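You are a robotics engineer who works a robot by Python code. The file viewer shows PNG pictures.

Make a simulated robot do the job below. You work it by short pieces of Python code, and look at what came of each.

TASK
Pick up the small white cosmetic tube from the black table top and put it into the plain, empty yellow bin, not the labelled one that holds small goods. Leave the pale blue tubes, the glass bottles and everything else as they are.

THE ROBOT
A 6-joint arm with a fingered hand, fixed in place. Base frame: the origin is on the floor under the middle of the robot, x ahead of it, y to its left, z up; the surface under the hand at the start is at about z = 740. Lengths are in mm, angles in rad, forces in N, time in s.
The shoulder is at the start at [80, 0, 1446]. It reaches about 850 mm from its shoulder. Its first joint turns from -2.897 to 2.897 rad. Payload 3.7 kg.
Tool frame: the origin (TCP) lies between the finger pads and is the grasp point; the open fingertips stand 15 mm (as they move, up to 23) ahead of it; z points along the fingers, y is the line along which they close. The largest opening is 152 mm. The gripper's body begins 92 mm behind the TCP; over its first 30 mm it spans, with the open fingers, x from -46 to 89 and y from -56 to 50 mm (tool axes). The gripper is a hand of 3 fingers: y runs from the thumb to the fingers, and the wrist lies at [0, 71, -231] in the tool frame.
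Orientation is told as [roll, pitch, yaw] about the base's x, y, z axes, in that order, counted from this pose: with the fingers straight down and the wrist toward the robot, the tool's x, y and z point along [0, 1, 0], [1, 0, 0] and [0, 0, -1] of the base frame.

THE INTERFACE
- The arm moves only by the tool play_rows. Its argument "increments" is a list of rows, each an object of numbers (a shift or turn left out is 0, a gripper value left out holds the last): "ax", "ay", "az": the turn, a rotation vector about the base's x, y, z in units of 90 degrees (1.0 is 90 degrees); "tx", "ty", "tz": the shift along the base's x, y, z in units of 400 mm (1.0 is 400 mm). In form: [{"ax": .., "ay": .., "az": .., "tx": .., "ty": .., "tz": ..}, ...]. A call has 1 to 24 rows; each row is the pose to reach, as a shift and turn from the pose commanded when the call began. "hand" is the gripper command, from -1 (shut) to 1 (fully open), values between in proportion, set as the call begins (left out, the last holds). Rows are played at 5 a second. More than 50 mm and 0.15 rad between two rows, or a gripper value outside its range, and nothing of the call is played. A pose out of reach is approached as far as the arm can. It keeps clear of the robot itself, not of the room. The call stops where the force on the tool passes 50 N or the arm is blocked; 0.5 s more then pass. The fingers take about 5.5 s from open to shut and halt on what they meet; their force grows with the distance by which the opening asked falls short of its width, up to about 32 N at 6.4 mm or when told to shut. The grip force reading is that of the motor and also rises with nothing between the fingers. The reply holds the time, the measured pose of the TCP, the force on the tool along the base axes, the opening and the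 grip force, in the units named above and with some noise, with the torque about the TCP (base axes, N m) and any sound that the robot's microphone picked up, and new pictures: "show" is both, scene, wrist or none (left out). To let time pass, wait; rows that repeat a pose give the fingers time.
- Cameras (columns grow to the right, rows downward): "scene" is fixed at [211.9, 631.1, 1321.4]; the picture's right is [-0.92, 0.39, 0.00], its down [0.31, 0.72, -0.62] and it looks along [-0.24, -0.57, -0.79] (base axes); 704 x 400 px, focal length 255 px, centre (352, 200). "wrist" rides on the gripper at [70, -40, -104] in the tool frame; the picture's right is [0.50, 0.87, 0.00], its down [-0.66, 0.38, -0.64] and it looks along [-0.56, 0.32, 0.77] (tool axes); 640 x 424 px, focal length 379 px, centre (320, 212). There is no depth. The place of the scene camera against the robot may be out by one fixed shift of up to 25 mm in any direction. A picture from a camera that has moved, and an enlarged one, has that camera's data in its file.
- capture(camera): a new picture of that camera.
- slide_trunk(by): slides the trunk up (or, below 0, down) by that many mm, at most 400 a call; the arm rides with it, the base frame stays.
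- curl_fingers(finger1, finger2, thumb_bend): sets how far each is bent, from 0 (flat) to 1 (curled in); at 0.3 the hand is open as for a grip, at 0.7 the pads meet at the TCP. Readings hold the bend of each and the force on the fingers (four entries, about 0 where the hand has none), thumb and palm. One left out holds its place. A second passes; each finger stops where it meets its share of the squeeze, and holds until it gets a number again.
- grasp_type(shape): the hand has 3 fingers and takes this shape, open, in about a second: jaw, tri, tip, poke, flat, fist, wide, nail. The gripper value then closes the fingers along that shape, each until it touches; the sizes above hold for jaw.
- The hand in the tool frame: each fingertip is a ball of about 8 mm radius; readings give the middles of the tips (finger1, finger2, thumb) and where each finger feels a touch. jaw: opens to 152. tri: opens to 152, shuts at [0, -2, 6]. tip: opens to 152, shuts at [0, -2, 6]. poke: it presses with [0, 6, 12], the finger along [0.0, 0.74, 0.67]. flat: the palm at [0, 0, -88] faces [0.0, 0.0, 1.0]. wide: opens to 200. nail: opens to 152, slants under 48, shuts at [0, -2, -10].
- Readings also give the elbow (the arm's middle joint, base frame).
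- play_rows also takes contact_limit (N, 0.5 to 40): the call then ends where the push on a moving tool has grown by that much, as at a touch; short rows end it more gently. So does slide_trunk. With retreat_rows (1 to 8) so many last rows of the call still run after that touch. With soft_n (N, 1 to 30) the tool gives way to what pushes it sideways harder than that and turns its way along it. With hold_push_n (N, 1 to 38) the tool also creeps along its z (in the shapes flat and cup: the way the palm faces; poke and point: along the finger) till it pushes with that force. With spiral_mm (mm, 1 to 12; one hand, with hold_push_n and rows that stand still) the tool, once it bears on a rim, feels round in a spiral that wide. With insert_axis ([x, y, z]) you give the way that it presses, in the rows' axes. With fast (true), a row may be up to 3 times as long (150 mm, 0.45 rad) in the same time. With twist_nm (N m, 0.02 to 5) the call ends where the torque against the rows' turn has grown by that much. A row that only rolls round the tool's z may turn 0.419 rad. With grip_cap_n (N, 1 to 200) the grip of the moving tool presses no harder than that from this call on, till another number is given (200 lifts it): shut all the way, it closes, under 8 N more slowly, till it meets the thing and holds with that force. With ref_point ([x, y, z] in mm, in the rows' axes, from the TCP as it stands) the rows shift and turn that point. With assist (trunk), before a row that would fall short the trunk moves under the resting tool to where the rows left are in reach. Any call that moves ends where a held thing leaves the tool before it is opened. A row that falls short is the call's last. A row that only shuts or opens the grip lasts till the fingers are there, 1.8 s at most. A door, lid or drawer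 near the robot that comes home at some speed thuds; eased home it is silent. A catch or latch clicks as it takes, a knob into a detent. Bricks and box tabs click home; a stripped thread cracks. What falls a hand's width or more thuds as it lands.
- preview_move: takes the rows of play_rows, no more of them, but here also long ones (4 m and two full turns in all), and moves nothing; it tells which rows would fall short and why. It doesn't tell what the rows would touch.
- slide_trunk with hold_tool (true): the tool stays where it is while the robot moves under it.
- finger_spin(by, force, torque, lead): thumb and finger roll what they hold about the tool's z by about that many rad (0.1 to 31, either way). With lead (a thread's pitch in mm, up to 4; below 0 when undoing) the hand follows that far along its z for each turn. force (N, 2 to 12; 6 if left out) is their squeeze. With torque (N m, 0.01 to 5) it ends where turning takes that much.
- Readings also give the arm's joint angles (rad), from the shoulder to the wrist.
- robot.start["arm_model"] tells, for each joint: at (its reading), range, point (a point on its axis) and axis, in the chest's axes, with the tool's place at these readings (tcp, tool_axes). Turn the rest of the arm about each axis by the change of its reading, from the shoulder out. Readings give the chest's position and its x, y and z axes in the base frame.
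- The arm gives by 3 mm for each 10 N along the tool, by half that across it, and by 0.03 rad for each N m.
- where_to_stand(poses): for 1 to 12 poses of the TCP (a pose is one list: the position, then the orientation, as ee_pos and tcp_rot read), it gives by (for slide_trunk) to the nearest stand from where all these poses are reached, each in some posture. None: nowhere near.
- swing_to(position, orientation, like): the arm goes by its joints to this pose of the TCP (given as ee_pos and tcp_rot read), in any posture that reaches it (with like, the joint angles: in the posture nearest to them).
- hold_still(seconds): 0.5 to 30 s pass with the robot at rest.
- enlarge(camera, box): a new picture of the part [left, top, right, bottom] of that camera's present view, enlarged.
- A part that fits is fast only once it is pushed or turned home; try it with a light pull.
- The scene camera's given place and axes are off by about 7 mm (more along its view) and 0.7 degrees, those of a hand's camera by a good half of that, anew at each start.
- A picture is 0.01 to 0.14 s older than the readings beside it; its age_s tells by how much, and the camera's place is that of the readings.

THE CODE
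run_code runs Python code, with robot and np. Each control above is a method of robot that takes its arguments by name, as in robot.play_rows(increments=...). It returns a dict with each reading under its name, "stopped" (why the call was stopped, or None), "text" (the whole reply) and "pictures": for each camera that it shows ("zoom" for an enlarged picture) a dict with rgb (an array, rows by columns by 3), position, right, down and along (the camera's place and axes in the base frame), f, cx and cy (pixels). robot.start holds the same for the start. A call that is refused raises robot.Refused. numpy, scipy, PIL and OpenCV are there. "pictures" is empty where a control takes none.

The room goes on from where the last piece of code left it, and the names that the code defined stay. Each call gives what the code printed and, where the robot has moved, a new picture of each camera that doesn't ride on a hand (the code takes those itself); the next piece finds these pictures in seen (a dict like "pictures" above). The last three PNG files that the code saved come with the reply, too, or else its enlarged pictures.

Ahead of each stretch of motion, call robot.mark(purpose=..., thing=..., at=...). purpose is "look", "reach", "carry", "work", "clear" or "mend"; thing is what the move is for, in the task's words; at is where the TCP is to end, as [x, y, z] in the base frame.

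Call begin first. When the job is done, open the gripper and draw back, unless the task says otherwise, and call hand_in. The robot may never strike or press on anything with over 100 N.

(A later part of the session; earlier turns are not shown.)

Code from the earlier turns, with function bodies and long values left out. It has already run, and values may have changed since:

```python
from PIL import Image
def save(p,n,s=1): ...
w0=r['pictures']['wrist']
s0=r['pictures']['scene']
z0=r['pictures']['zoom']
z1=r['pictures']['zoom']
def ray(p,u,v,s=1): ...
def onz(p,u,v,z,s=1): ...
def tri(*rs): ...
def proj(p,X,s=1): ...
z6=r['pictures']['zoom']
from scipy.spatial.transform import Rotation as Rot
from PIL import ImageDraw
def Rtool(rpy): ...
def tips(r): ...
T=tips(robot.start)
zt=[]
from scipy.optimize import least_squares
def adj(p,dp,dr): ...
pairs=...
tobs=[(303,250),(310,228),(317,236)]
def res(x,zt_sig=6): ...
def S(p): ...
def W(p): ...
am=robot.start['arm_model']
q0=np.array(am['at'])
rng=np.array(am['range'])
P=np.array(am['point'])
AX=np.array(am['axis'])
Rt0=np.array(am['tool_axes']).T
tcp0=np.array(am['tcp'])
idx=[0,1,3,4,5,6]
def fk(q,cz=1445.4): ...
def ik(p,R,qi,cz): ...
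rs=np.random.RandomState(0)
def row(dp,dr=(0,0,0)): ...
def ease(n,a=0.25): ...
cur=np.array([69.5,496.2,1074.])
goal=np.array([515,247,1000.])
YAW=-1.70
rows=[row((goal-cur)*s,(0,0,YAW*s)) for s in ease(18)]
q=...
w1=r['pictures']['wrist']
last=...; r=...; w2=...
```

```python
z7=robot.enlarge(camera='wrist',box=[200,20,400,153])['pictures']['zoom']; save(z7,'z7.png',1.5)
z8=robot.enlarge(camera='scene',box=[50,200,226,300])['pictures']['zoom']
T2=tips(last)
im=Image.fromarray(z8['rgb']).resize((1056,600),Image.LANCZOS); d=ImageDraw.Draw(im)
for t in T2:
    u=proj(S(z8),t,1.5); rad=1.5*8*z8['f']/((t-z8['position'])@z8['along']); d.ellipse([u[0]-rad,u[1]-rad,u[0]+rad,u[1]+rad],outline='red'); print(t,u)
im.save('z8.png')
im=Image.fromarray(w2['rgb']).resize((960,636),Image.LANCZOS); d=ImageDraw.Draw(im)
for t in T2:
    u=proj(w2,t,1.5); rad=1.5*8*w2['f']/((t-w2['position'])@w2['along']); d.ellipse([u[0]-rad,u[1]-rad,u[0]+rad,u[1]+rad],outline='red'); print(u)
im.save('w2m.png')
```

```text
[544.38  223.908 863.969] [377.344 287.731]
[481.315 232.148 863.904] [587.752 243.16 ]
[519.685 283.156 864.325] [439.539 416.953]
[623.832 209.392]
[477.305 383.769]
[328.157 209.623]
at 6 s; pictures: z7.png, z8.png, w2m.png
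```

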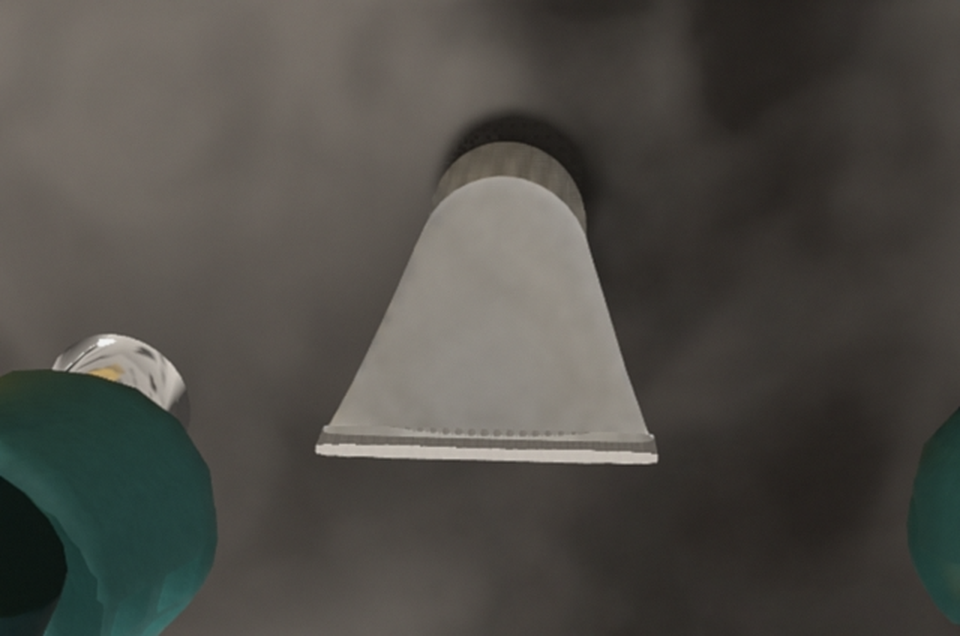

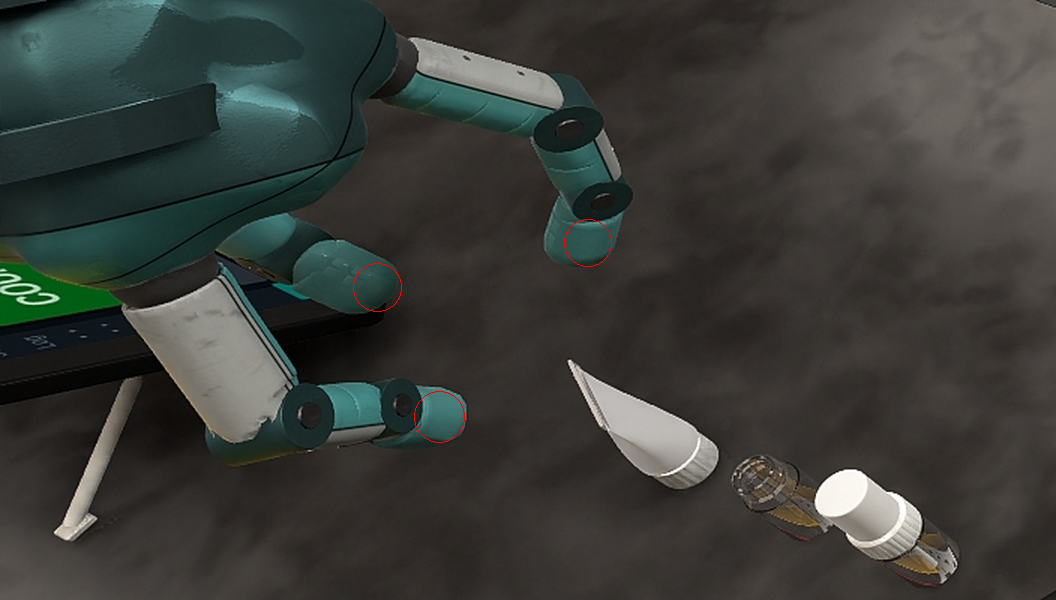

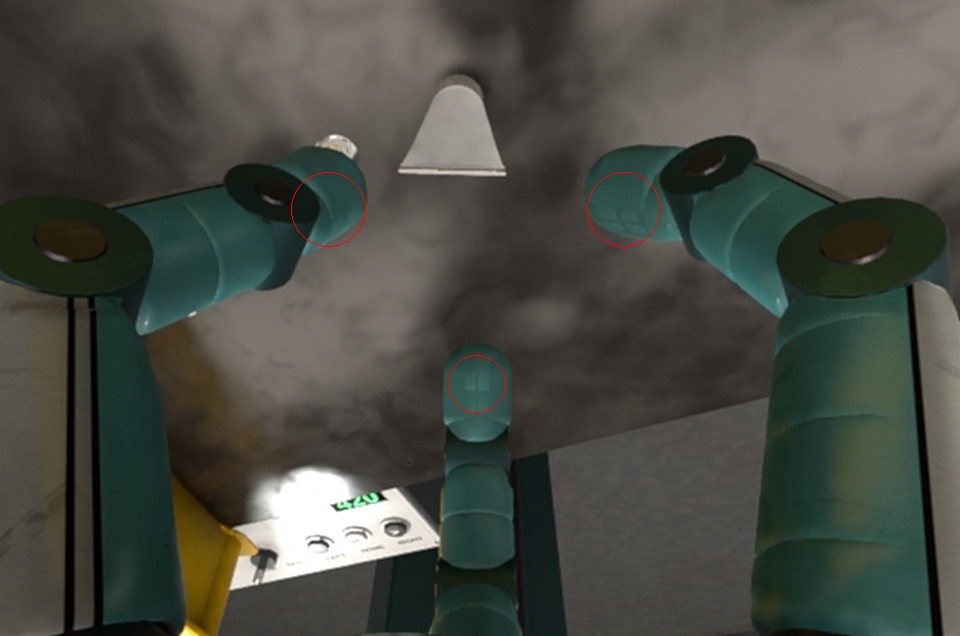

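```python
def Wc(p,x):
    B=np.array([p['right'],p['down'],p['along']]).T
    return adj(p,B@x[:3],B@x[3:6])
def cam(p,x):
    return adj(p,x[:3],x[3:6]) if abs(p['position'][2]-1321.4)<.2 else Wc(p,x[6:12])
obs={k:list(v) for k,v in pairs.items()}
obs['crimpa']+=[(w1,497,56,1.5),(z7,657,458,1.5)]
obs['crimpb']+=[(w1,427,54,1.5),(z7,316,450,1.5)]
obs['open']+=[(w1,367,86,1.5)]
obs['drop']+=[(w1,273,150,1.5)]
obs['right']+=[(w1,410,411,1.5),(w2,394,527,1.5)]
obs['baseled']+=[(w1,567,345,1.5)]
obs['tscrew']=[(z6,238,106,1.5),(w1,423,336,1.5),(w2,409,463,1.5)]
obs['A']=[(z6,462,52,1.5),(w0,388,311,1.5),(w1,278,496,1.5),(w2,257,552,1.5)]
tipobs=[(t,z,o[0],o[1],1) for t,z,o in zip(T,zt,tobs)]+[(T2[0],z8,370,284,1.5),(T2[1],z8,580,238,1.5),(T2[2],z8,437,417,1.5),(T2[0],w2,631,193,1.5),(T2[1],w2,477,378,1.5),(T2[2],w2,322,193,1.5)]
def res2(x):
    out=[]
    for t,z,u,v,s in tipobs:
        oo,d=ray(cam(z,x),u,v,s); out+=list(np.cross(t-oo,d)/1.5)
    for n,l in obs.items():
        rr=[ray(cam(a[0],x),*a[1:]) for a in l]
        A=sum(np.eye(3)-np.outer(d,d) for o,d in rr); b=sum((np.eye(3)-np.outer(d,d))@o for o,d in rr); p=np.linalg.solve(A,b)
        for o,d in rr: out+=list(np.cross(p-o,d)/((0.5+0.002*np.linalg.norm(p-o))*(2 if n in('foot','A','baseled') else 1)))
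    out+=list(x[:3]/14)+list(x[3:6]/0.008)+list(x[6:9]/2.5)+list(x[9:12]/0.005)
    return np.array(out)
sol=least_squares(res2,np.zeros(12),x_scale=[1]*3+[.001]*3+[1]*3+[.001]*3); X2=sol.x; print(X2.round(4),sol.cost)
C=lambda p:cam(p,X2)
pts={}
for n,l in obs.items(): pts[n]=tri(*[ray(C(a[0]),*a[1:]) for a in l]); print(n,pts[n])
print('mid',(pts['crimpa'][0]+pts['crimpb'][0])/2)
for n,a,b in [('B',(679,168),(335,112)),('C',(436,558),(739,80)),('D',(191,370),(698,296))]:
    print(n,tri(ray(C(z6),*a,1.5),ray(C(w0),*b,1.5)))
for a in [(466,70),(651,172),(430,515),(226,361)]: print('inner',onz(C(z6),*a,822,1.5))
print('knuckle thumb',tri(ray(C(z8),308,415,1.5),ray(C(w2),70,240,1.5)))
for z in (735,740): print('cap edge',onz(C(z7),508,142,z,1.5))
# knuckles in their finger planes
ee=np.array(last['ee_pos'])
def inplane(p,u,v,ang,off):
    n=np.array([-np.sin(ang),np.cos(ang),0]); o,d=ray(C(p),u,v,1.5); sgn=np.sign((o-ee)@n); t=((ee+sgn*off*n-o)@n)/(d@n); x=o+t*d-ee
    return round(x@[np.cos(ang),np.sin(ang),0],1),round(x[2],1)
a=np.radians(82.7)
print(inplane(z8,308,415,a,11),inplane(w2,70,240,a,11),inplane(z8,403,405,a,10),inplane(w2,273,191,a,10))
```

```text
[-11.824  -3.568   1.522   0.004   0.005   0.004   0.455   2.385  -0.679  -0.001  -0.003  -0.002] 155.10045108295773
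crimpa (array([515.8, 236.6, 807.7]), [0.3, 0.7, 1.1, 0.4])
crimpb (array([503.3, 268.7, 807.2]), [0.8, 0.7, 1.1, 0.3])
drop (array([426.1, 328.4, 811.3]), [0.5, 0.5, 0.2])
open (array([467.4, 292.6, 781.5]), [0.4, 0.2, 0.6])
win1 (array([304.4, 457.2, 899.1]), [0.1, 0.1])
win2 (array([338.7, 466.9, 900. ]), [0.4, 0.4])
win3 (array([332.8, 489.7, 867.9]), [0.5, 0.5])
win4 (array([298.7, 480. , 865.9]), [0.4, 0.4])
screw1 (array([336.3, 491.9, 743.9]), [0.5, 0.5])
screw2 (array([300.7, 489.6, 745. ]), [0.5, 0.5])
reset (array([-44.1, 358.1, 699.7]), [0.6, 0.6])
ready (array([-63.1, 339.3, 699.8]), [0.8, 0.8])
right (array([138.2, 166.9, 715.6]), [0.6, 0.9, 0.9, 1.2])
baseled (array([ -72.5, -190.6,  254.3]), [3.3, 0.8, 3.2])
foot (array([721.3, 191.9, 744. ]), [0.0, 0.0])
tscrew (array([267. , 194.3, 741.6]), [0.6, 0.3, 0.4])
A (array([114. , 262. , 793.9]), [11.9, 10.8, 28.1, 42.4])
mid [509.55 252.65 807.45]
B (array([ 15.9, 399.8, 814.4]), [0.1, 0.1])
C (array([220.9, 543.9, 823. ]), [0.5, 0.5])
D (array([311.2, 413.2, 829.9]), [0.8, 0.8])
inner [114.253 284.321 822.   ]
inner [ 35.705 398.932 822.   ]
inner [218.034 524.875 822.   ]
inner [294.995 413.081 822.   ]
knuckle thumb (array([523.1, 308. , 909.1]), [5.1, 5.1])
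cap edge [516.514 255.659 735.   ]
cap edge [517.996 256.078 740.   ]
(np.float64(65.2), np.float64(49.7)) (np.float64(63.6), np.float64(46.2)) (np.float64(48.0), np.float64(18.5)) (np.float64(46.6), np.float64(15.6))
at 6 s; pictures: none, as the robot has not moved
```

```python
obs['A']=obs['A'][:3]
sol=least_squares(res2,np.zeros(12),x_scale=[1]*3+[.001]*3+[1]*3+[.001]*3); X2=sol.x; print(X2.round(4),sol.cost)
for n,l in obs.items(): pts[n]=tri(*[ray(C(a[0]),*a[1:]) for a in l]); print(n,pts[n])
print('mid',(pts['crimpa'][0]+pts['crimpb'][0])/2)
print(res2(X2)[:27].round(1))
for n,a,b in [('B',(679,168),(335,112)),('C',(436,558),(739,80)),('D',(191,370),(698,296))]:
    print(n,tri(ray(C(z6),*a,1.5),ray(C(w0),*b,1.5)))
for a in [(466,70),(651,172),(430,515),(226,361)]: print('inner',onz(C(z6),*a,822,1.5))
for z in (735,740): print('cap edge',onz(C(z7),508,142,z,1.5))
c=(pts['crimpa'][0]+pts['crimpb'][0])/2
for nm,p,s in(('a',z7,1.5),('b',z0,1.5),('c',z1,1.5)):
    im=Image.fromarray(p['rgb']); im=im.resize((int(im.width*s),int(im.height*s)),Image.LANCZOS); d=ImageDraw.Draw(im)
    for z,col in((740,'red'),(752,'lime'),(766,'cyan')):
        d.line([tuple(proj(C(p),[c[0]+11*np.cos(t),c[1]+11*np.sin(t),z],s)) for t in np.linspace(0,2*np.pi,40)],fill=col)
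    im.save(f'o{nm}.png')
```

```text
[-11.414  -3.487   1.528   0.004   0.007   0.005   0.271   2.252   0.857  -0.002  -0.003  -0.001] 6.898346359675047
crimpa (array([515.2, 236.3, 807.6]), [0.6, 0.4, 1.0, 0.7])
crimpb (array([502.8, 268.3, 807.1]), [0.8, 0.2, 1.0, 0.2])
drop (array([425.8, 327.8, 811. ]), [0.5, 0.4, 0.1])
open (array([467. , 292.1, 781.4]), [0.6, 0.1, 0.5])
win1 (array([304.4, 456.3, 898.3]), [0.1, 0.1])
win2 (array([338.9, 465.9, 899.1]), [0.2, 0.2])
win3 (array([332.8, 488.8, 867.2]), [0.2, 0.2])
win4 (array([298.6, 479.2, 865.3]), [0.1, 0.1])
screw1 (array([335.9, 491.2, 744.1]), [0.2, 0.2])
screw2 (array([300.2, 489. , 745.3]), [0.3, 0.3])
reset (array([-42.7, 359.9, 705. ]), [0.3, 0.3])
ready (array([-61.4, 341.4, 705.3]), [0.4, 0.4])
right (array([138. , 166.9, 715.5]), [1.0, 0.9, 0.9, 1.6])
baseled (array([ -72.6, -189.8,  255.9]), [1.9, 1.1, 2.7])
foot (array([721.8, 190.5, 742.9]), [0.4, 0.4])
tscrew (array([266.8, 194.2, 741.4]), [0.1, 0.2, 0.2])
A (array([111.3, 269.4, 822.3]), [0.5, 1.7, 1.3])
mid [509.   252.3  807.35]
[ 0.3  0.2 -0.2 -0.  -0.2  0.2  0.2 -0.  -0.2 -0.2  0.2 -0.3 -0.7 -0.1 -0.3  0.6  0.8 -0.2 -0.3 -0.8  0.5 -0.1  0.5 -0.1  0.8 -0.3 -0.5]
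B (array([ 16.5, 400.5, 817.1]), [0.3, 0.3])
C (array([220.7, 543.2, 823.2]), [0.2, 0.2])
D (array([311. , 412.5, 829.5]), [0.9, 0.9])
inner [113.909 283.567 822.   ]
inner [ 35.266 398.271 822.   ]
inner [217.731 524.446 822.   ]
inner [294.724 412.648 822.   ]
cap edge [515.952 255.485 735.   ]
cap edge [517.435 255.906 740.   ]
at 6 s; pictures: oa.png, ob.png, oc.png
```

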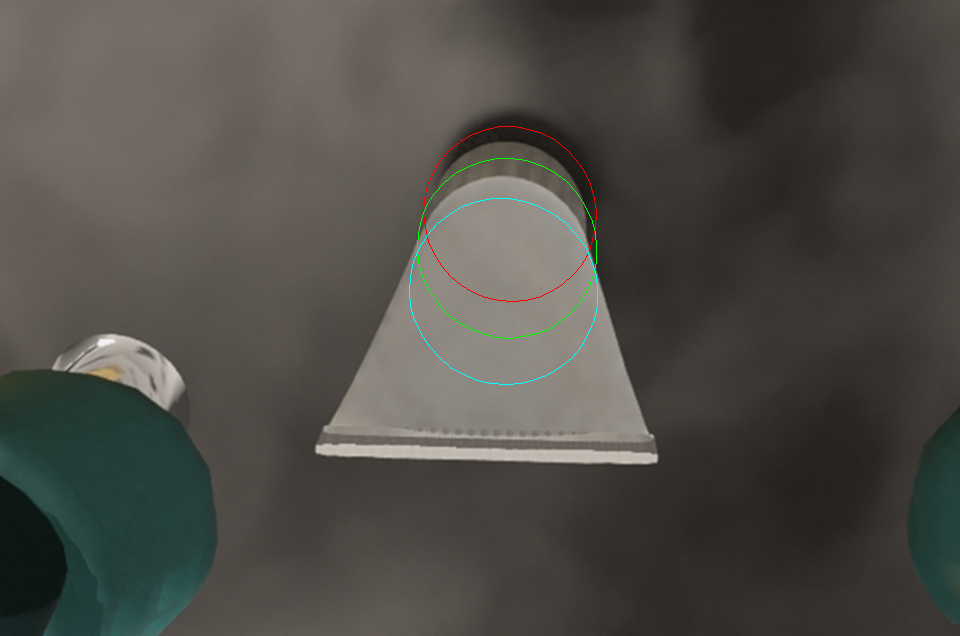

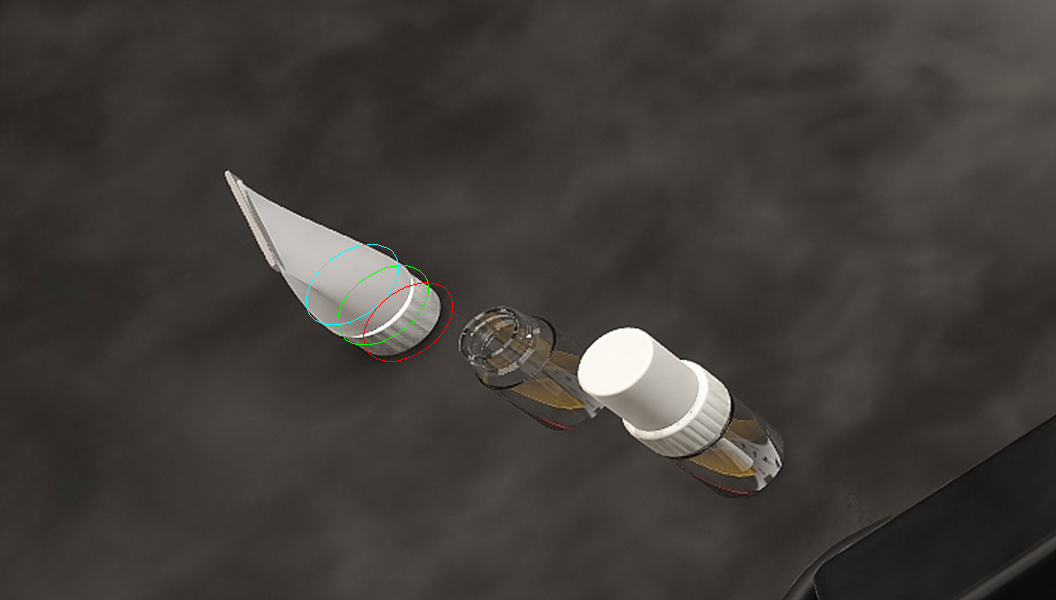

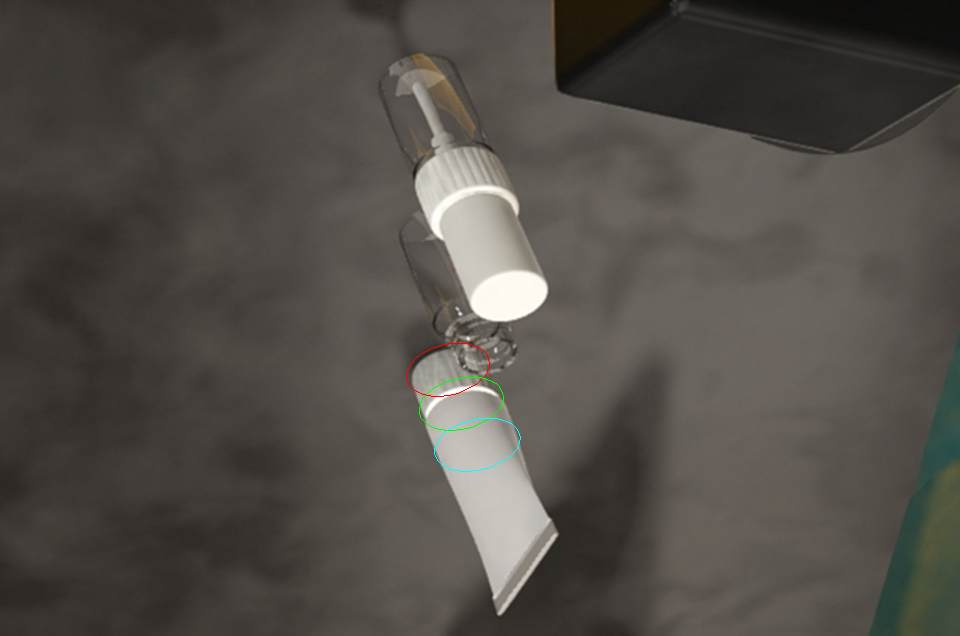

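```python
robot.mark(purpose='reach',thing='small white cosmetic tube',at=[510.4,253,773])
dp=np.array([-4.5,6.4,-97.])
rows=[row(dp*np.array([min(1,2*s),min(1,2*s),s])) for s in ease(7,0.4)]
r=robot.play_rows(increments=rows,show='wrist'); print(r['text']); last=r; w3=r['pictures']['wrist']; save(w3,'w3.png',1.5)
z9=robot.enlarge(camera='scene',box=[80,215,238,305])['pictures']['zoom']; save(z9,'z9.png',1.5)
```

```text
t: 7.9
ee_pos: [511.3, 252.3, 770.6]
tcp_rot: [-0.001, -0.004, -1.696]
wrist_force: [0.9, -0.5, -1.0]
ft_torque: [-0.02, 0.04, 0.0]
opening: 56.7
grip_force: 0.2
shape: jaw
bend: [0.55, 0.55, 0.55]
finger forces: [0.0, 0.1, 0.1, 0.0, 0.1, 0.1]
fingertips: [[32.2, 18.2, 6.4], [-31.4, 17.9, 6.4], [0.3, -37.5, 5.9]]
joint angles: [-0.408, 0.517, 0.0, 1.056, 0.623, -1.241, 1.998]
elbow: [262.5, 78.7, 1036.5]
joints allow a turn about the tool's z of: [0.698, -0.873]
trunk travel left (down, up): [-677.0, 163.0]
chest position: [-0.2, 0.7, 1315.2]
chest axes: [[1.0, 0.0, 0.0], [0.0, 1.0, -0.0001], [0.0, 0.0001, 1.0]]
at 8 s; pictures: scene, w3.png, z9.png
```

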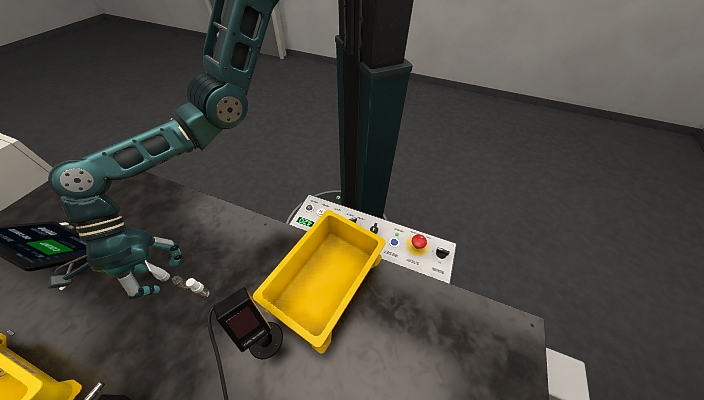

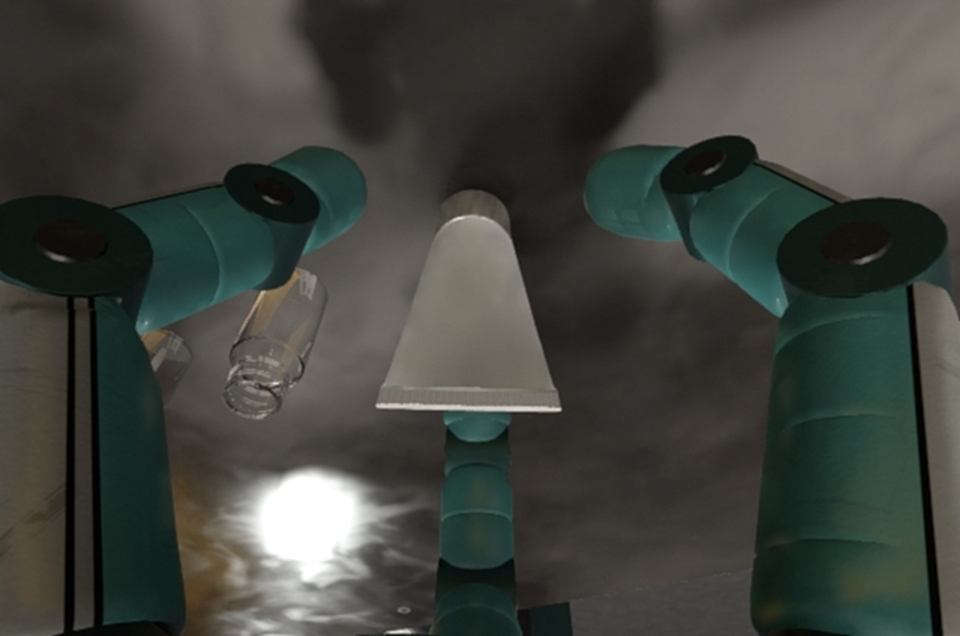

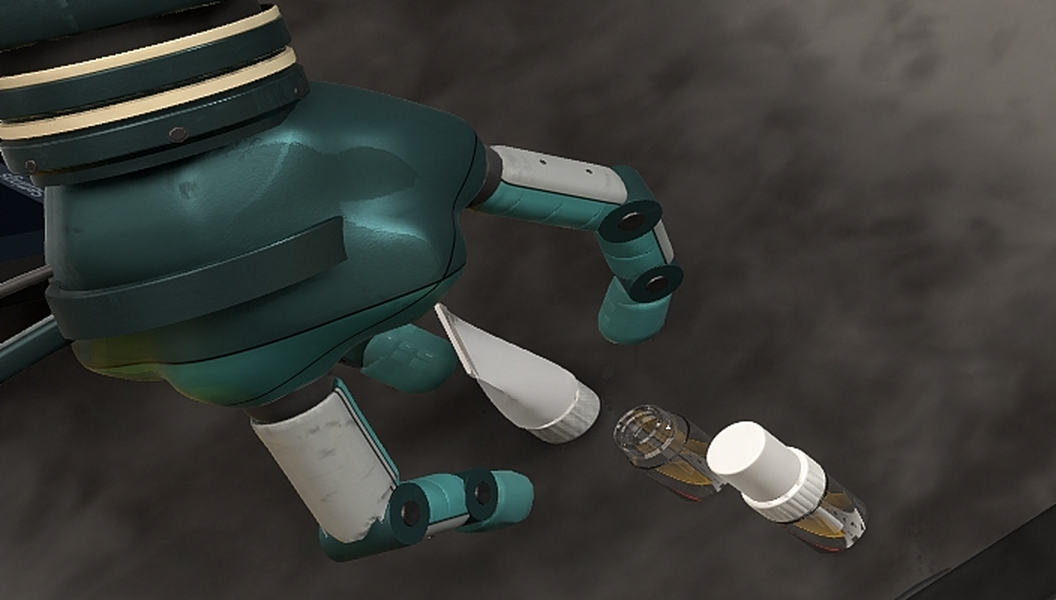

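```python
robot.mark(purpose='reach',thing='small white cosmetic tube',at=[510.4,253,773])
r=robot.play_rows(increments=[row((0,0,0))],hand=-1,grip_cap_n=8,show='wrist'); print(r['text']); last=r; w4=r['pictures']['wrist']; save(w4,'w4.png',1.5)
z9=robot.enlarge(camera='scene',box=[80,215,238,305])['pictures']['zoom']; save(z9,'z9.png',1.5)
```

```text
t: 9.9
ee_pos: [511.1, 251.9, 770.6]
tcp_rot: [-0.001, -0.002, -1.696]
wrist_force: [0.0, -0.5, -0.1]
mean force: [0.14, 0.05, 0.26]
ft_torque: [0.01, -0.03, -0.01]
opening: 16.9
grip_force: 5.5
shape: jaw
bend: [0.67, 0.64, 0.66]
finger forces: [4.0, 5.2, 0.1, 0.0, 4.8, 0.0]
fingertips: [[13.0, 7.2, 5.5], [-17.2, 9.7, 6.6], [-0.1, -14.3, 5.7]]
touch: [[6.3, 7.3, 6.2], [-11.9, 7.4, 6.3], [-2.6, -9.4, 6.1]]
joint angles: [-0.407, 0.515, 0.0, 1.059, 0.623, -1.243, 1.998]
elbow: [261.0, 80.6, 1035.3]
joints allow a turn about the tool's z of: [0.698, -0.873]
trunk travel left (down, up): [-677.0, 163.0]
chest position: [-0.1, 0.7, 1315.2]
chest axes: [[1.0, 0.0, -0.0001], [0.0, 1.0, -0.0001], [0.0001, 0.0001, 1.0]]
at 10 s; pictures: scene, w4.png, z9.png
```

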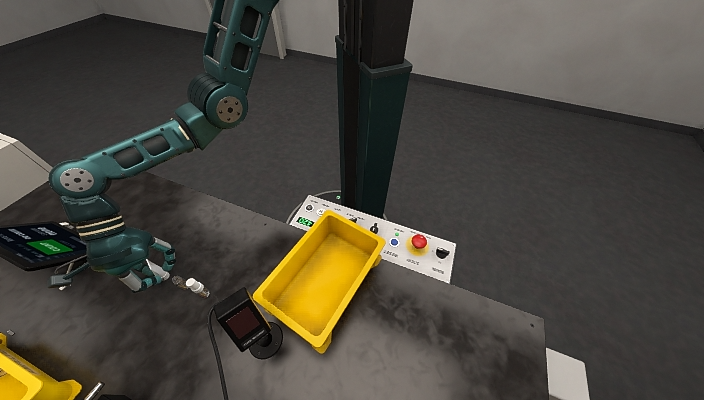

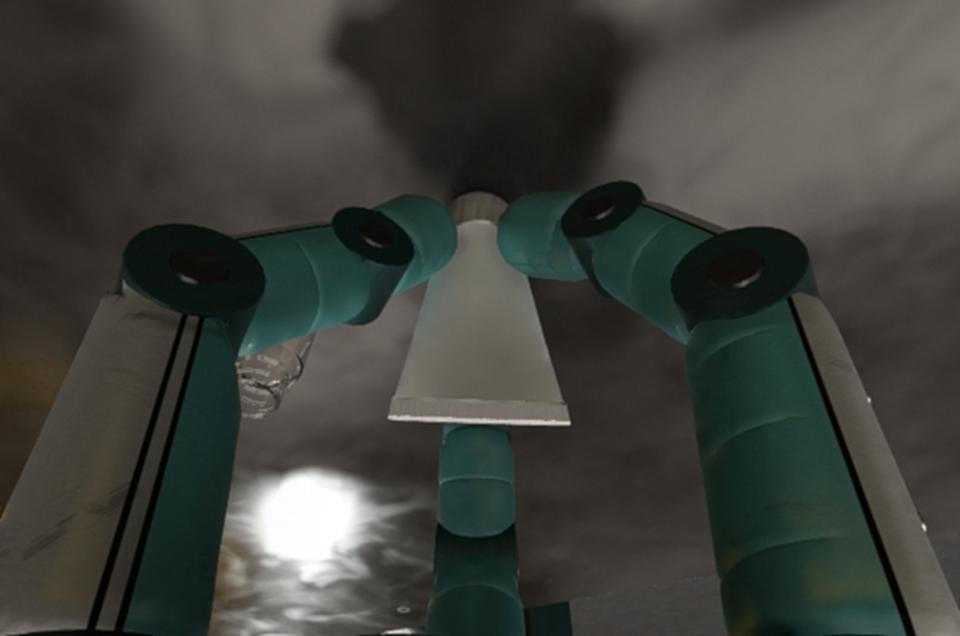

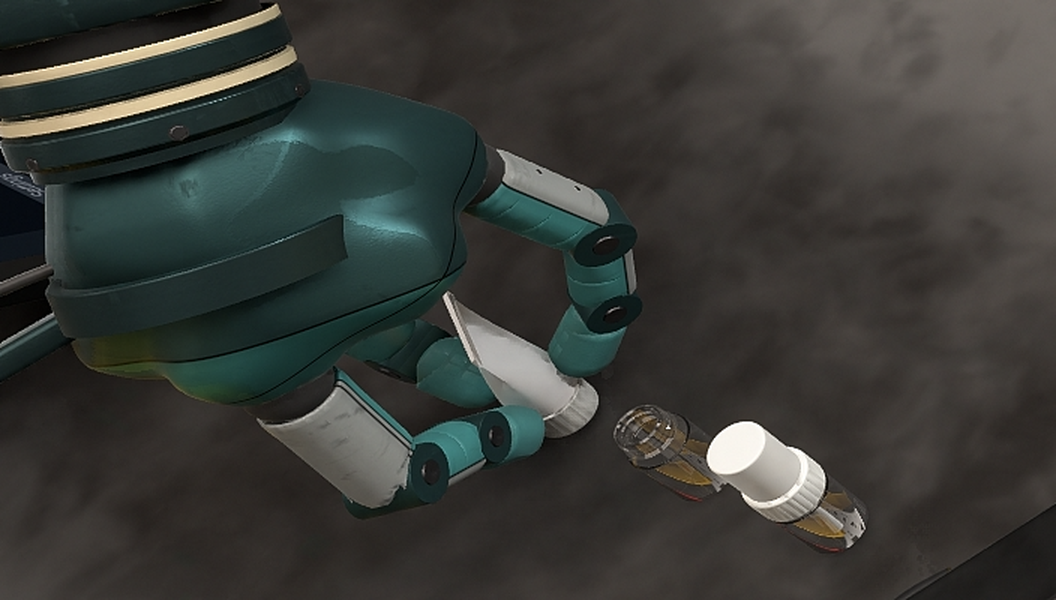

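```python
from scipy.interpolate import BSpline
cur=np.array([510.8,252.5,771.5]); goal=np.array([172.,396.,875.])
cp=np.array([cur,cur+[0,0,70],[510,252,925],[340,315,925],[185,390,920],goal])
k=3; n=len(cp); kn=np.r_[[0]*k,np.linspace(0,1,n-k+1),[1]*k]
u=np.linspace(0,1,1000); pp=BSpline(kn,cp,k)(u); L=np.r_[0,np.cumsum(np.linalg.norm(np.diff(pp,axis=0),axis=1))]
way=np.array([[np.interp(s*L[-1],L,pp[:,i]) for i in range(3)] for s in ease(20,0.3)])
dyaw=-0.955+1.70
fr=np.clip((cur[0]-way[:,0])/(cur[0]-goal[0]),0,1)
rows=[row(p-cur,(0,0,dyaw*f)) for p,f in zip(way,fr)]
print(way.round(0))
pv=robot.preview_move(increments=rows)['text']; print(pv)
if 'every row is in reach' in pv:
    robot.mark(purpose='carry',thing='small white cosmetic tube',at=[172,396,777])
    r=robot.play_rows(increments=rows,show='wrist'); print(r['text']); last=r; w5=r['pictures']['wrist']; save(w5,'w5.png',1.5)
    z10=robot.enlarge(camera='scene',box=[200,195,490,360])['pictures']['zoom']; save(z10,'z10.png',1.5)
```

```text
[[511. 252. 774.]
 [511. 252. 783.]
 [511. 253. 798.]
 [510. 253. 819.]
 [508. 253. 846.]
 [502. 256. 877.]
 [481. 263. 905.]
 [450. 274. 918.]
 [417. 287. 922.]
 [384. 300. 924.]
 [351. 314. 924.]
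 [319. 328. 924.]
 [286. 343. 922.]
 [254. 357. 920.]
 [225. 371. 914.]
 [202. 382. 907.]
 [186. 389. 896.]
 [177. 394. 886.]
 [173. 396. 878.]
 [172. 396. 875.]]
every row is in reach
fingertips at the last pose, as now bent (base frame): [[187.0, 397.0, 869.0], [164.0, 378.0, 869.0], [164.0, 407.0, 869.0]]
t: 14.4
ee_pos: [171.9, 395.0, 875.4]
tcp_rot: [0.001, 0.004, -0.959]
wrist_force: [-0.2, 0.1, -0.3]
ft_torque: [-0.01, 0.04, 0.02]
opening: 14.9
grip_force: 7.5
shape: jaw
bend: [0.67, 0.64, 0.67]
finger forces: [5.7, 8.1, 0.0, 0.0, 7.4, 0.1]
fingertips: [[13.0, 7.2, 5.5], [-16.1, 10.4, 5.4], [-0.1, -14.3, 5.7]]
touch: [[6.6, 7.1, 5.5], [-10.9, 7.3, 6.1], [-2.2, -8.0, 6.0]]
joint angles: [-1.196, 0.26, 0.0, 1.873, 0.574, -1.676, 2.349]
elbow: [123.0, 113.9, 994.3]
joints allow a turn about the tool's z of: [0.698, -0.524]
trunk travel left (down, up): [-677.0, 163.0]
chest position: [-0.2, 0.8, 1315.2]
chest axes: [[1.0, 0.0, 0.0], [0.0, 1.0, -0.0002], [0.0, 0.0002, 1.0]]
at 14 s; pictures: scene, w5.png, z10.png
```

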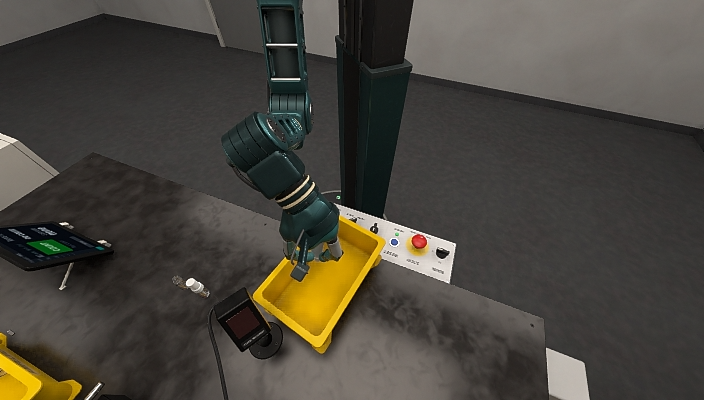

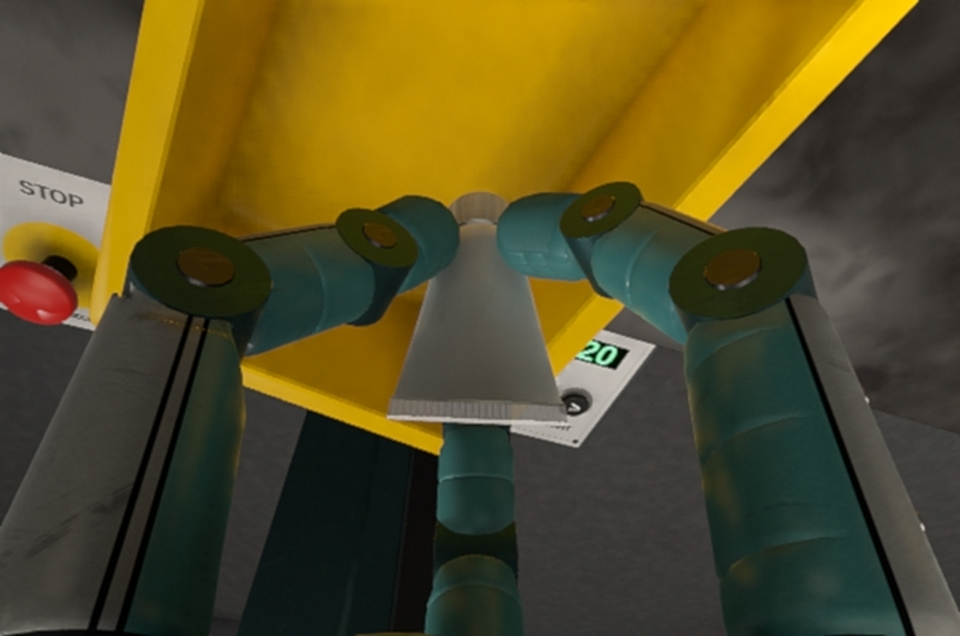

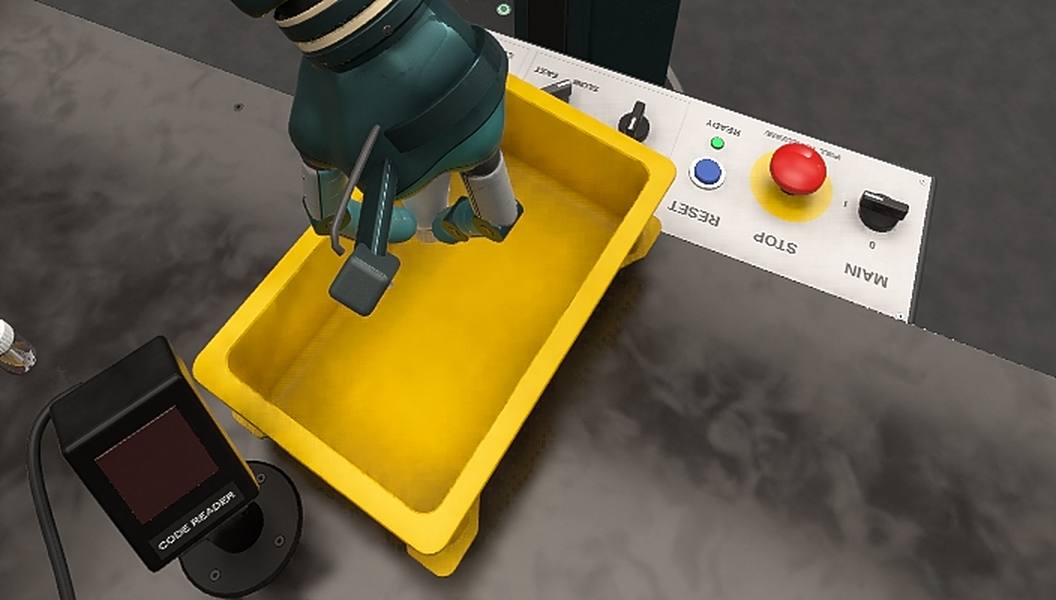

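```python
sv=np.array([np.cos(np.radians(125.3)),np.sin(np.radians(125.3)),0]); ee=np.array(last['ee_pos'])
for z in (818,824):
  for a in [(203,0),(153,225),(857,0),(675,205)]:
    p=onz(C(w5),*a,z,1.5); print(z,a,p.round(1),round((p-ee)@sv,1))
print('floor corner A',tri(ray(C(z6),478,138,1.5),ray(C(w0),406,245,1.5)))
for z in (742,750,758):
    print(z,[round((onz(C(w5),*a,z,1.5)-ee)@sv,1) for a in [(700,20),(580,170),(265,20),(225,200)]],[round((onz(C(z6),*a,z,1.5)-ee)@sv,1) for a in[(470,145),(272,392)]],[round((onz(C(w0),*a,z,1.5)-ee)@sv,1) for a in[(410,245),(650,230)]])
```

```text
818 (203, 0) [128.5 468.  818. ] 84.7
818 (153, 225) [ 67.8 424.4 818. ] 84.2
818 (857, 0) [277.4 399.  818. ] -57.7
818 (675, 205) [223.4 360.7 818. ] -57.7
824 (203, 0) [131.4 467.9 824. ] 82.9
824 (153, 225) [ 73. 426. 824.] 82.5
824 (857, 0) [274.7 401.5 824. ] -54.1
824 (675, 205) [222.7 364.6 824. ] -54.1
floor corner A (array([111.9, 287.1, 742.5]), [1.6, 1.6])
742 [np.float64(-57.9), np.float64(-54.7), np.float64(84.5), np.float64(79.0)] [np.float64(-53.9), np.float64(-56.6)] [np.float64(-55.5), np.float64(-59.5)]
750 [np.float64(-54.6), np.float64(-51.6), np.float64(82.9), np.float64(77.6)] [np.float64(-50.7), np.float64(-53.4)] [np.float64(-50.5), np.float64(-54.5)]
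758 [np.float64(-51.4), np.float64(-48.4), np.float64(81.4), np.float64(76.2)] [np.float64(-47.6), np.float64(-50.3)] [np.float64(-45.5), np.float64(-49.4)]
at 14 s; pictures: none, as the robot has not moved
```

```python
robot.mark(purpose='carry',thing='small white cosmetic tube',at=[170,398,774])
dp=np.array([-2,3,-86.])
r=robot.play_rows(increments=[row(dp*s) for s in ease(7,0.4)]); print(r['ee_pos'],r['wrist_force'],r['stopped'])
if not r['stopped'] and abs(r['wrist_force'][2])<2:
    r=robot.play_rows(increments=[row((0,0,-1.5*i)) for i in range(1,15)],contact_limit=2,show='wrist')
print(r['text']); last=r
w6=robot.capture(camera='wrist')['pictures']['wrist']; save(w6,'w6.png',1.5)
z10=robot.enlarge(camera='scene',box=[240,215,416,315])['pictures']['zoom']; save(z10,'z10.png',1.5)
```

```text
[169.0, 399.4, 788.1] [-0.5, 1.0, -0.1] None
t: 19.2
ee_pos: [169.8, 398.2, 774.5]
tcp_rot: [0.001, 0.004, -0.959]
wrist_force: [-0.1, 0.2, 0.9]
ft_torque: [-0.02, 0.01, 0.05]
opening: 15.2
grip_force: 7.8
shape: jaw
bend: [0.67, 0.65, 0.67]
finger forces: [4.6, 8.1, 0.0, 0.0, 7.8, 0.0]
fingertips: [[12.9, 8.1, 6.0], [-16.1, 8.9, 5.7], [-0.1, -14.3, 5.7]]
touch: [[7.6, 7.1, 6.3], [-10.7, 7.3, 6.6], [-0.5, -7.3, 6.7]]
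joint angles: [-1.203, 0.195, 0.0, 1.573, 0.581, -1.365, 2.157]
elbow: [116.6, 95.4, 989.1]
joints allow a turn about the tool's z of: [0.698, -1.222]
trunk travel left (down, up): [-677.0, 163.0]
chest position: [-0.2, 0.6, 1315.2]
chest axes: [[1.0, 0.0, 0.0], [0.0, 1.0, 0.0], [0.0, 0.0, 1.0]]
stopped in row 12: the force on the tool changed by as much as was asked; the commanded pose now lies on the row's line, as far along as the tool got
at 19 s; pictures: scene, w6.png, z10.png
```

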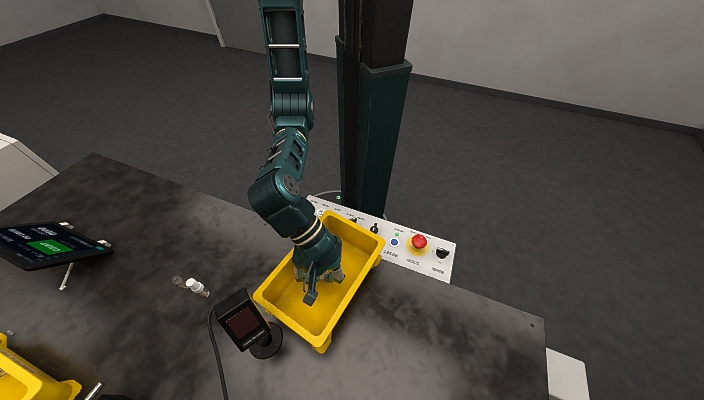

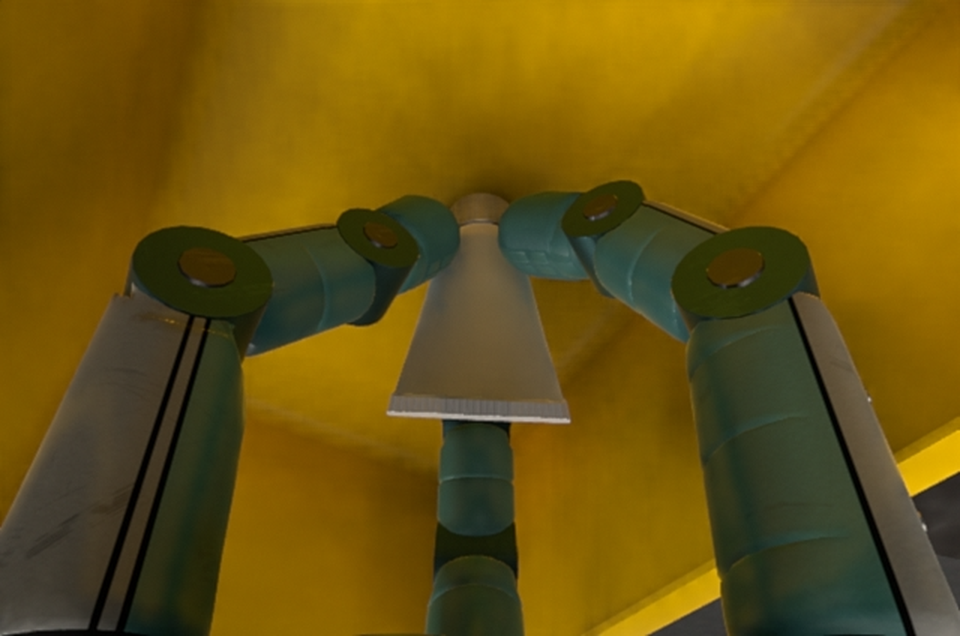

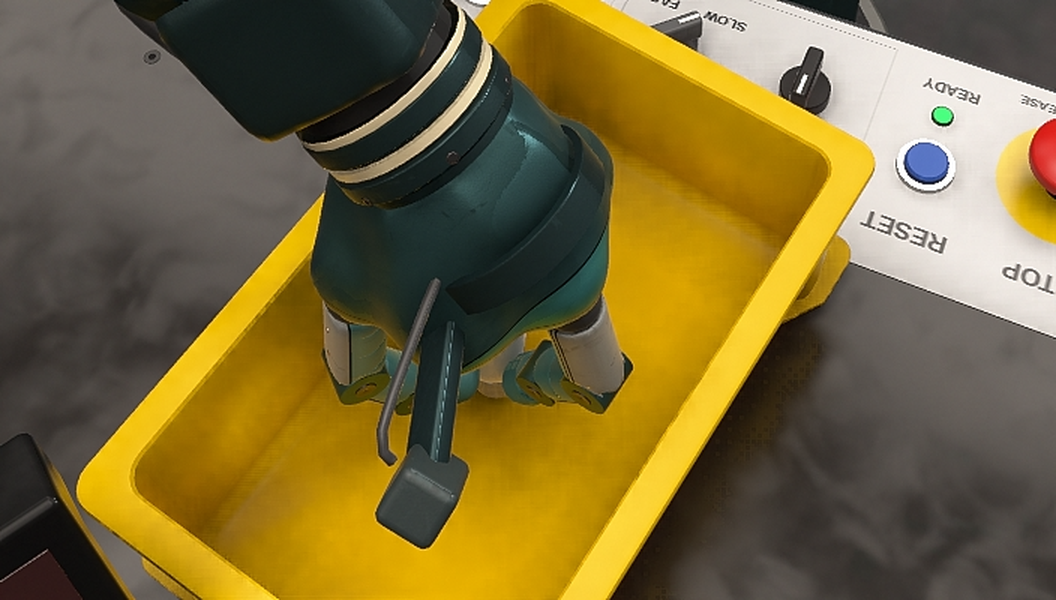

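```python
robot.mark(purpose='clear',thing='small white cosmetic tube',at=[170,398,945])
r=robot.play_rows(increments=[row((0,0,0))],hand=-0.40,show='wrist'); print(r['text']); save(r['pictures']['wrist'],'w7.png',1.5)
if r['opening']>40 and not r['stopped'] and max(r['finger forces'])<1:
    r=robot.play_rows(increments=[row((0,0,170*s)) for s in ease(9,0.4)],show='wrist'); print(r['text']); last=r; save(r['pictures']['wrist'],'w8.png',1.5)
z10=robot.enlarge(camera='scene',box=[200,195,490,360])['pictures']['zoom']; save(z10,'z10.png',1.5)
```

```text
t: 20.6
ee_pos: [169.7, 398.2, 774.0]
tcp_rot: [0.001, 0.004, -0.959]
wrist_force: [0.4, -0.8, 0.0]
mean force: [-0.06, -0.03, 0.64]
ft_torque: [0.0, 0.0, -0.03]
opening: 46.2
grip_force: 0.0
shape: jaw
bend: [0.59, 0.58, 0.58]
finger forces: [0.0, 0.0, 0.1, 0.0, 0.0, 0.0]
fingertips: [[24.9, 14.9, 6.1], [-27.8, 15.6, 5.6], [0.1, -31.1, 6.3]]
joint angles: [-1.203, 0.195, 0.0, 1.571, 0.581, -1.363, 2.155]
elbow: [116.6, 95.4, 989.1]
joints allow a turn about the tool's z of: [0.698, -1.222]
trunk travel left (down, up): [-677.0, 163.0]
chest position: [-0.2, 0.8, 1315.2]
chest axes: [[1.0, 0.0, 0.0], [0.0, 1.0, -0.0001], [0.0, 0.0001, 1.0]]
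t: 22.7
ee_pos: [170.2, 398.9, 946.1]
tcp_rot: [0.001, 0.004, -0.959]
wrist_force: [0.6, 0.3, 0.0]
ft_torque: [0.01, -0.01, 0.01]
opening: 46.4
grip_force: 0.1
shape: jaw
bend: [0.58, 0.58, 0.58]
finger forces: [0.0, 0.1, 0.0, 0.0, 0.0, 0.0]
fingertips: [[24.9, 14.9, 6.1], [-26.8, 16.6, 6.1], [0.1, -31.1, 6.3]]
joint angles: [-1.201, 0.375, 0.0, 2.004, 0.599, -1.876, 2.492]
elbow: [136.9, 149.3, 1011.0]
joints allow a turn about the tool's z of: [0.524, -0.349]
trunk travel left (down, up): [-677.0, 163.0]
chest position: [-0.3, 0.8, 1315.2]
chest axes: [[1.0, 0.0, 0.0001], [0.0, 1.0, -0.0001], [-0.0001, 0.0001, 1.0]]
at 23 s; pictures: scene, w7.png, w8.png, z10.png
```

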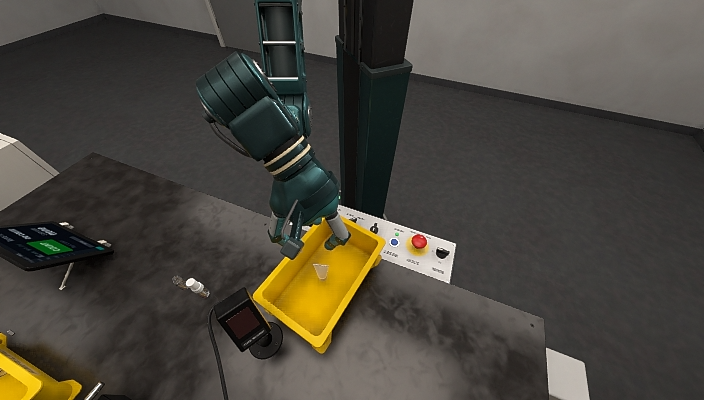

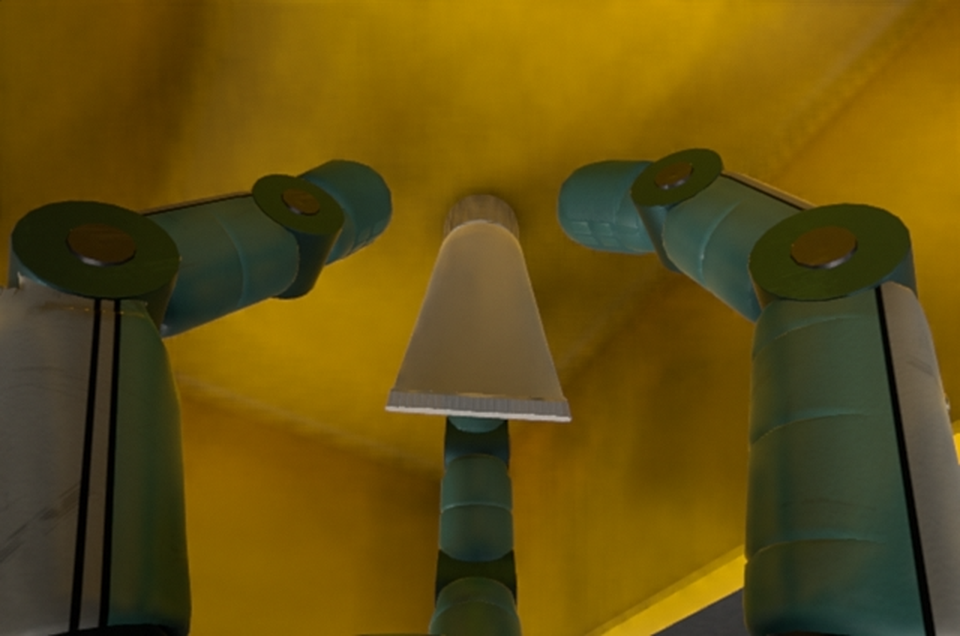

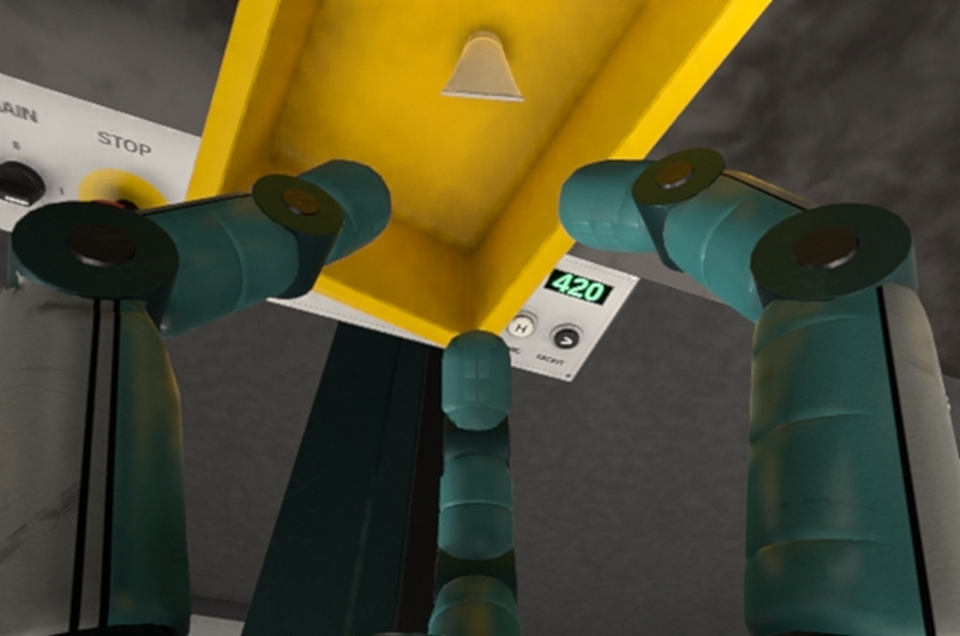

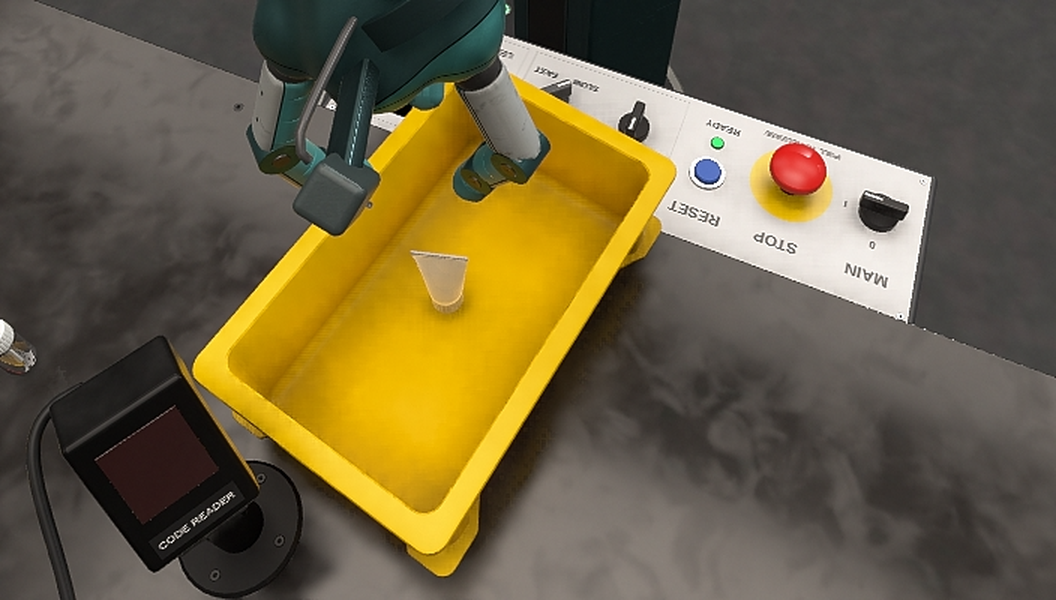

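```python
z11=robot.enlarge(camera='scene',box=[120,240,240,310])['pictures']['zoom']
Image.fromarray(np.hstack([z0['rgb'],z11['rgb']])).save('cmp.png')
s1=robot.capture(camera='scene')['pictures']['scene']
Image.fromarray(np.hstack([s0['rgb'],s1['rgb']])).save('cmp2.png')
```

```text
at 23 s; pictures: cmp.png, cmp2.png
```

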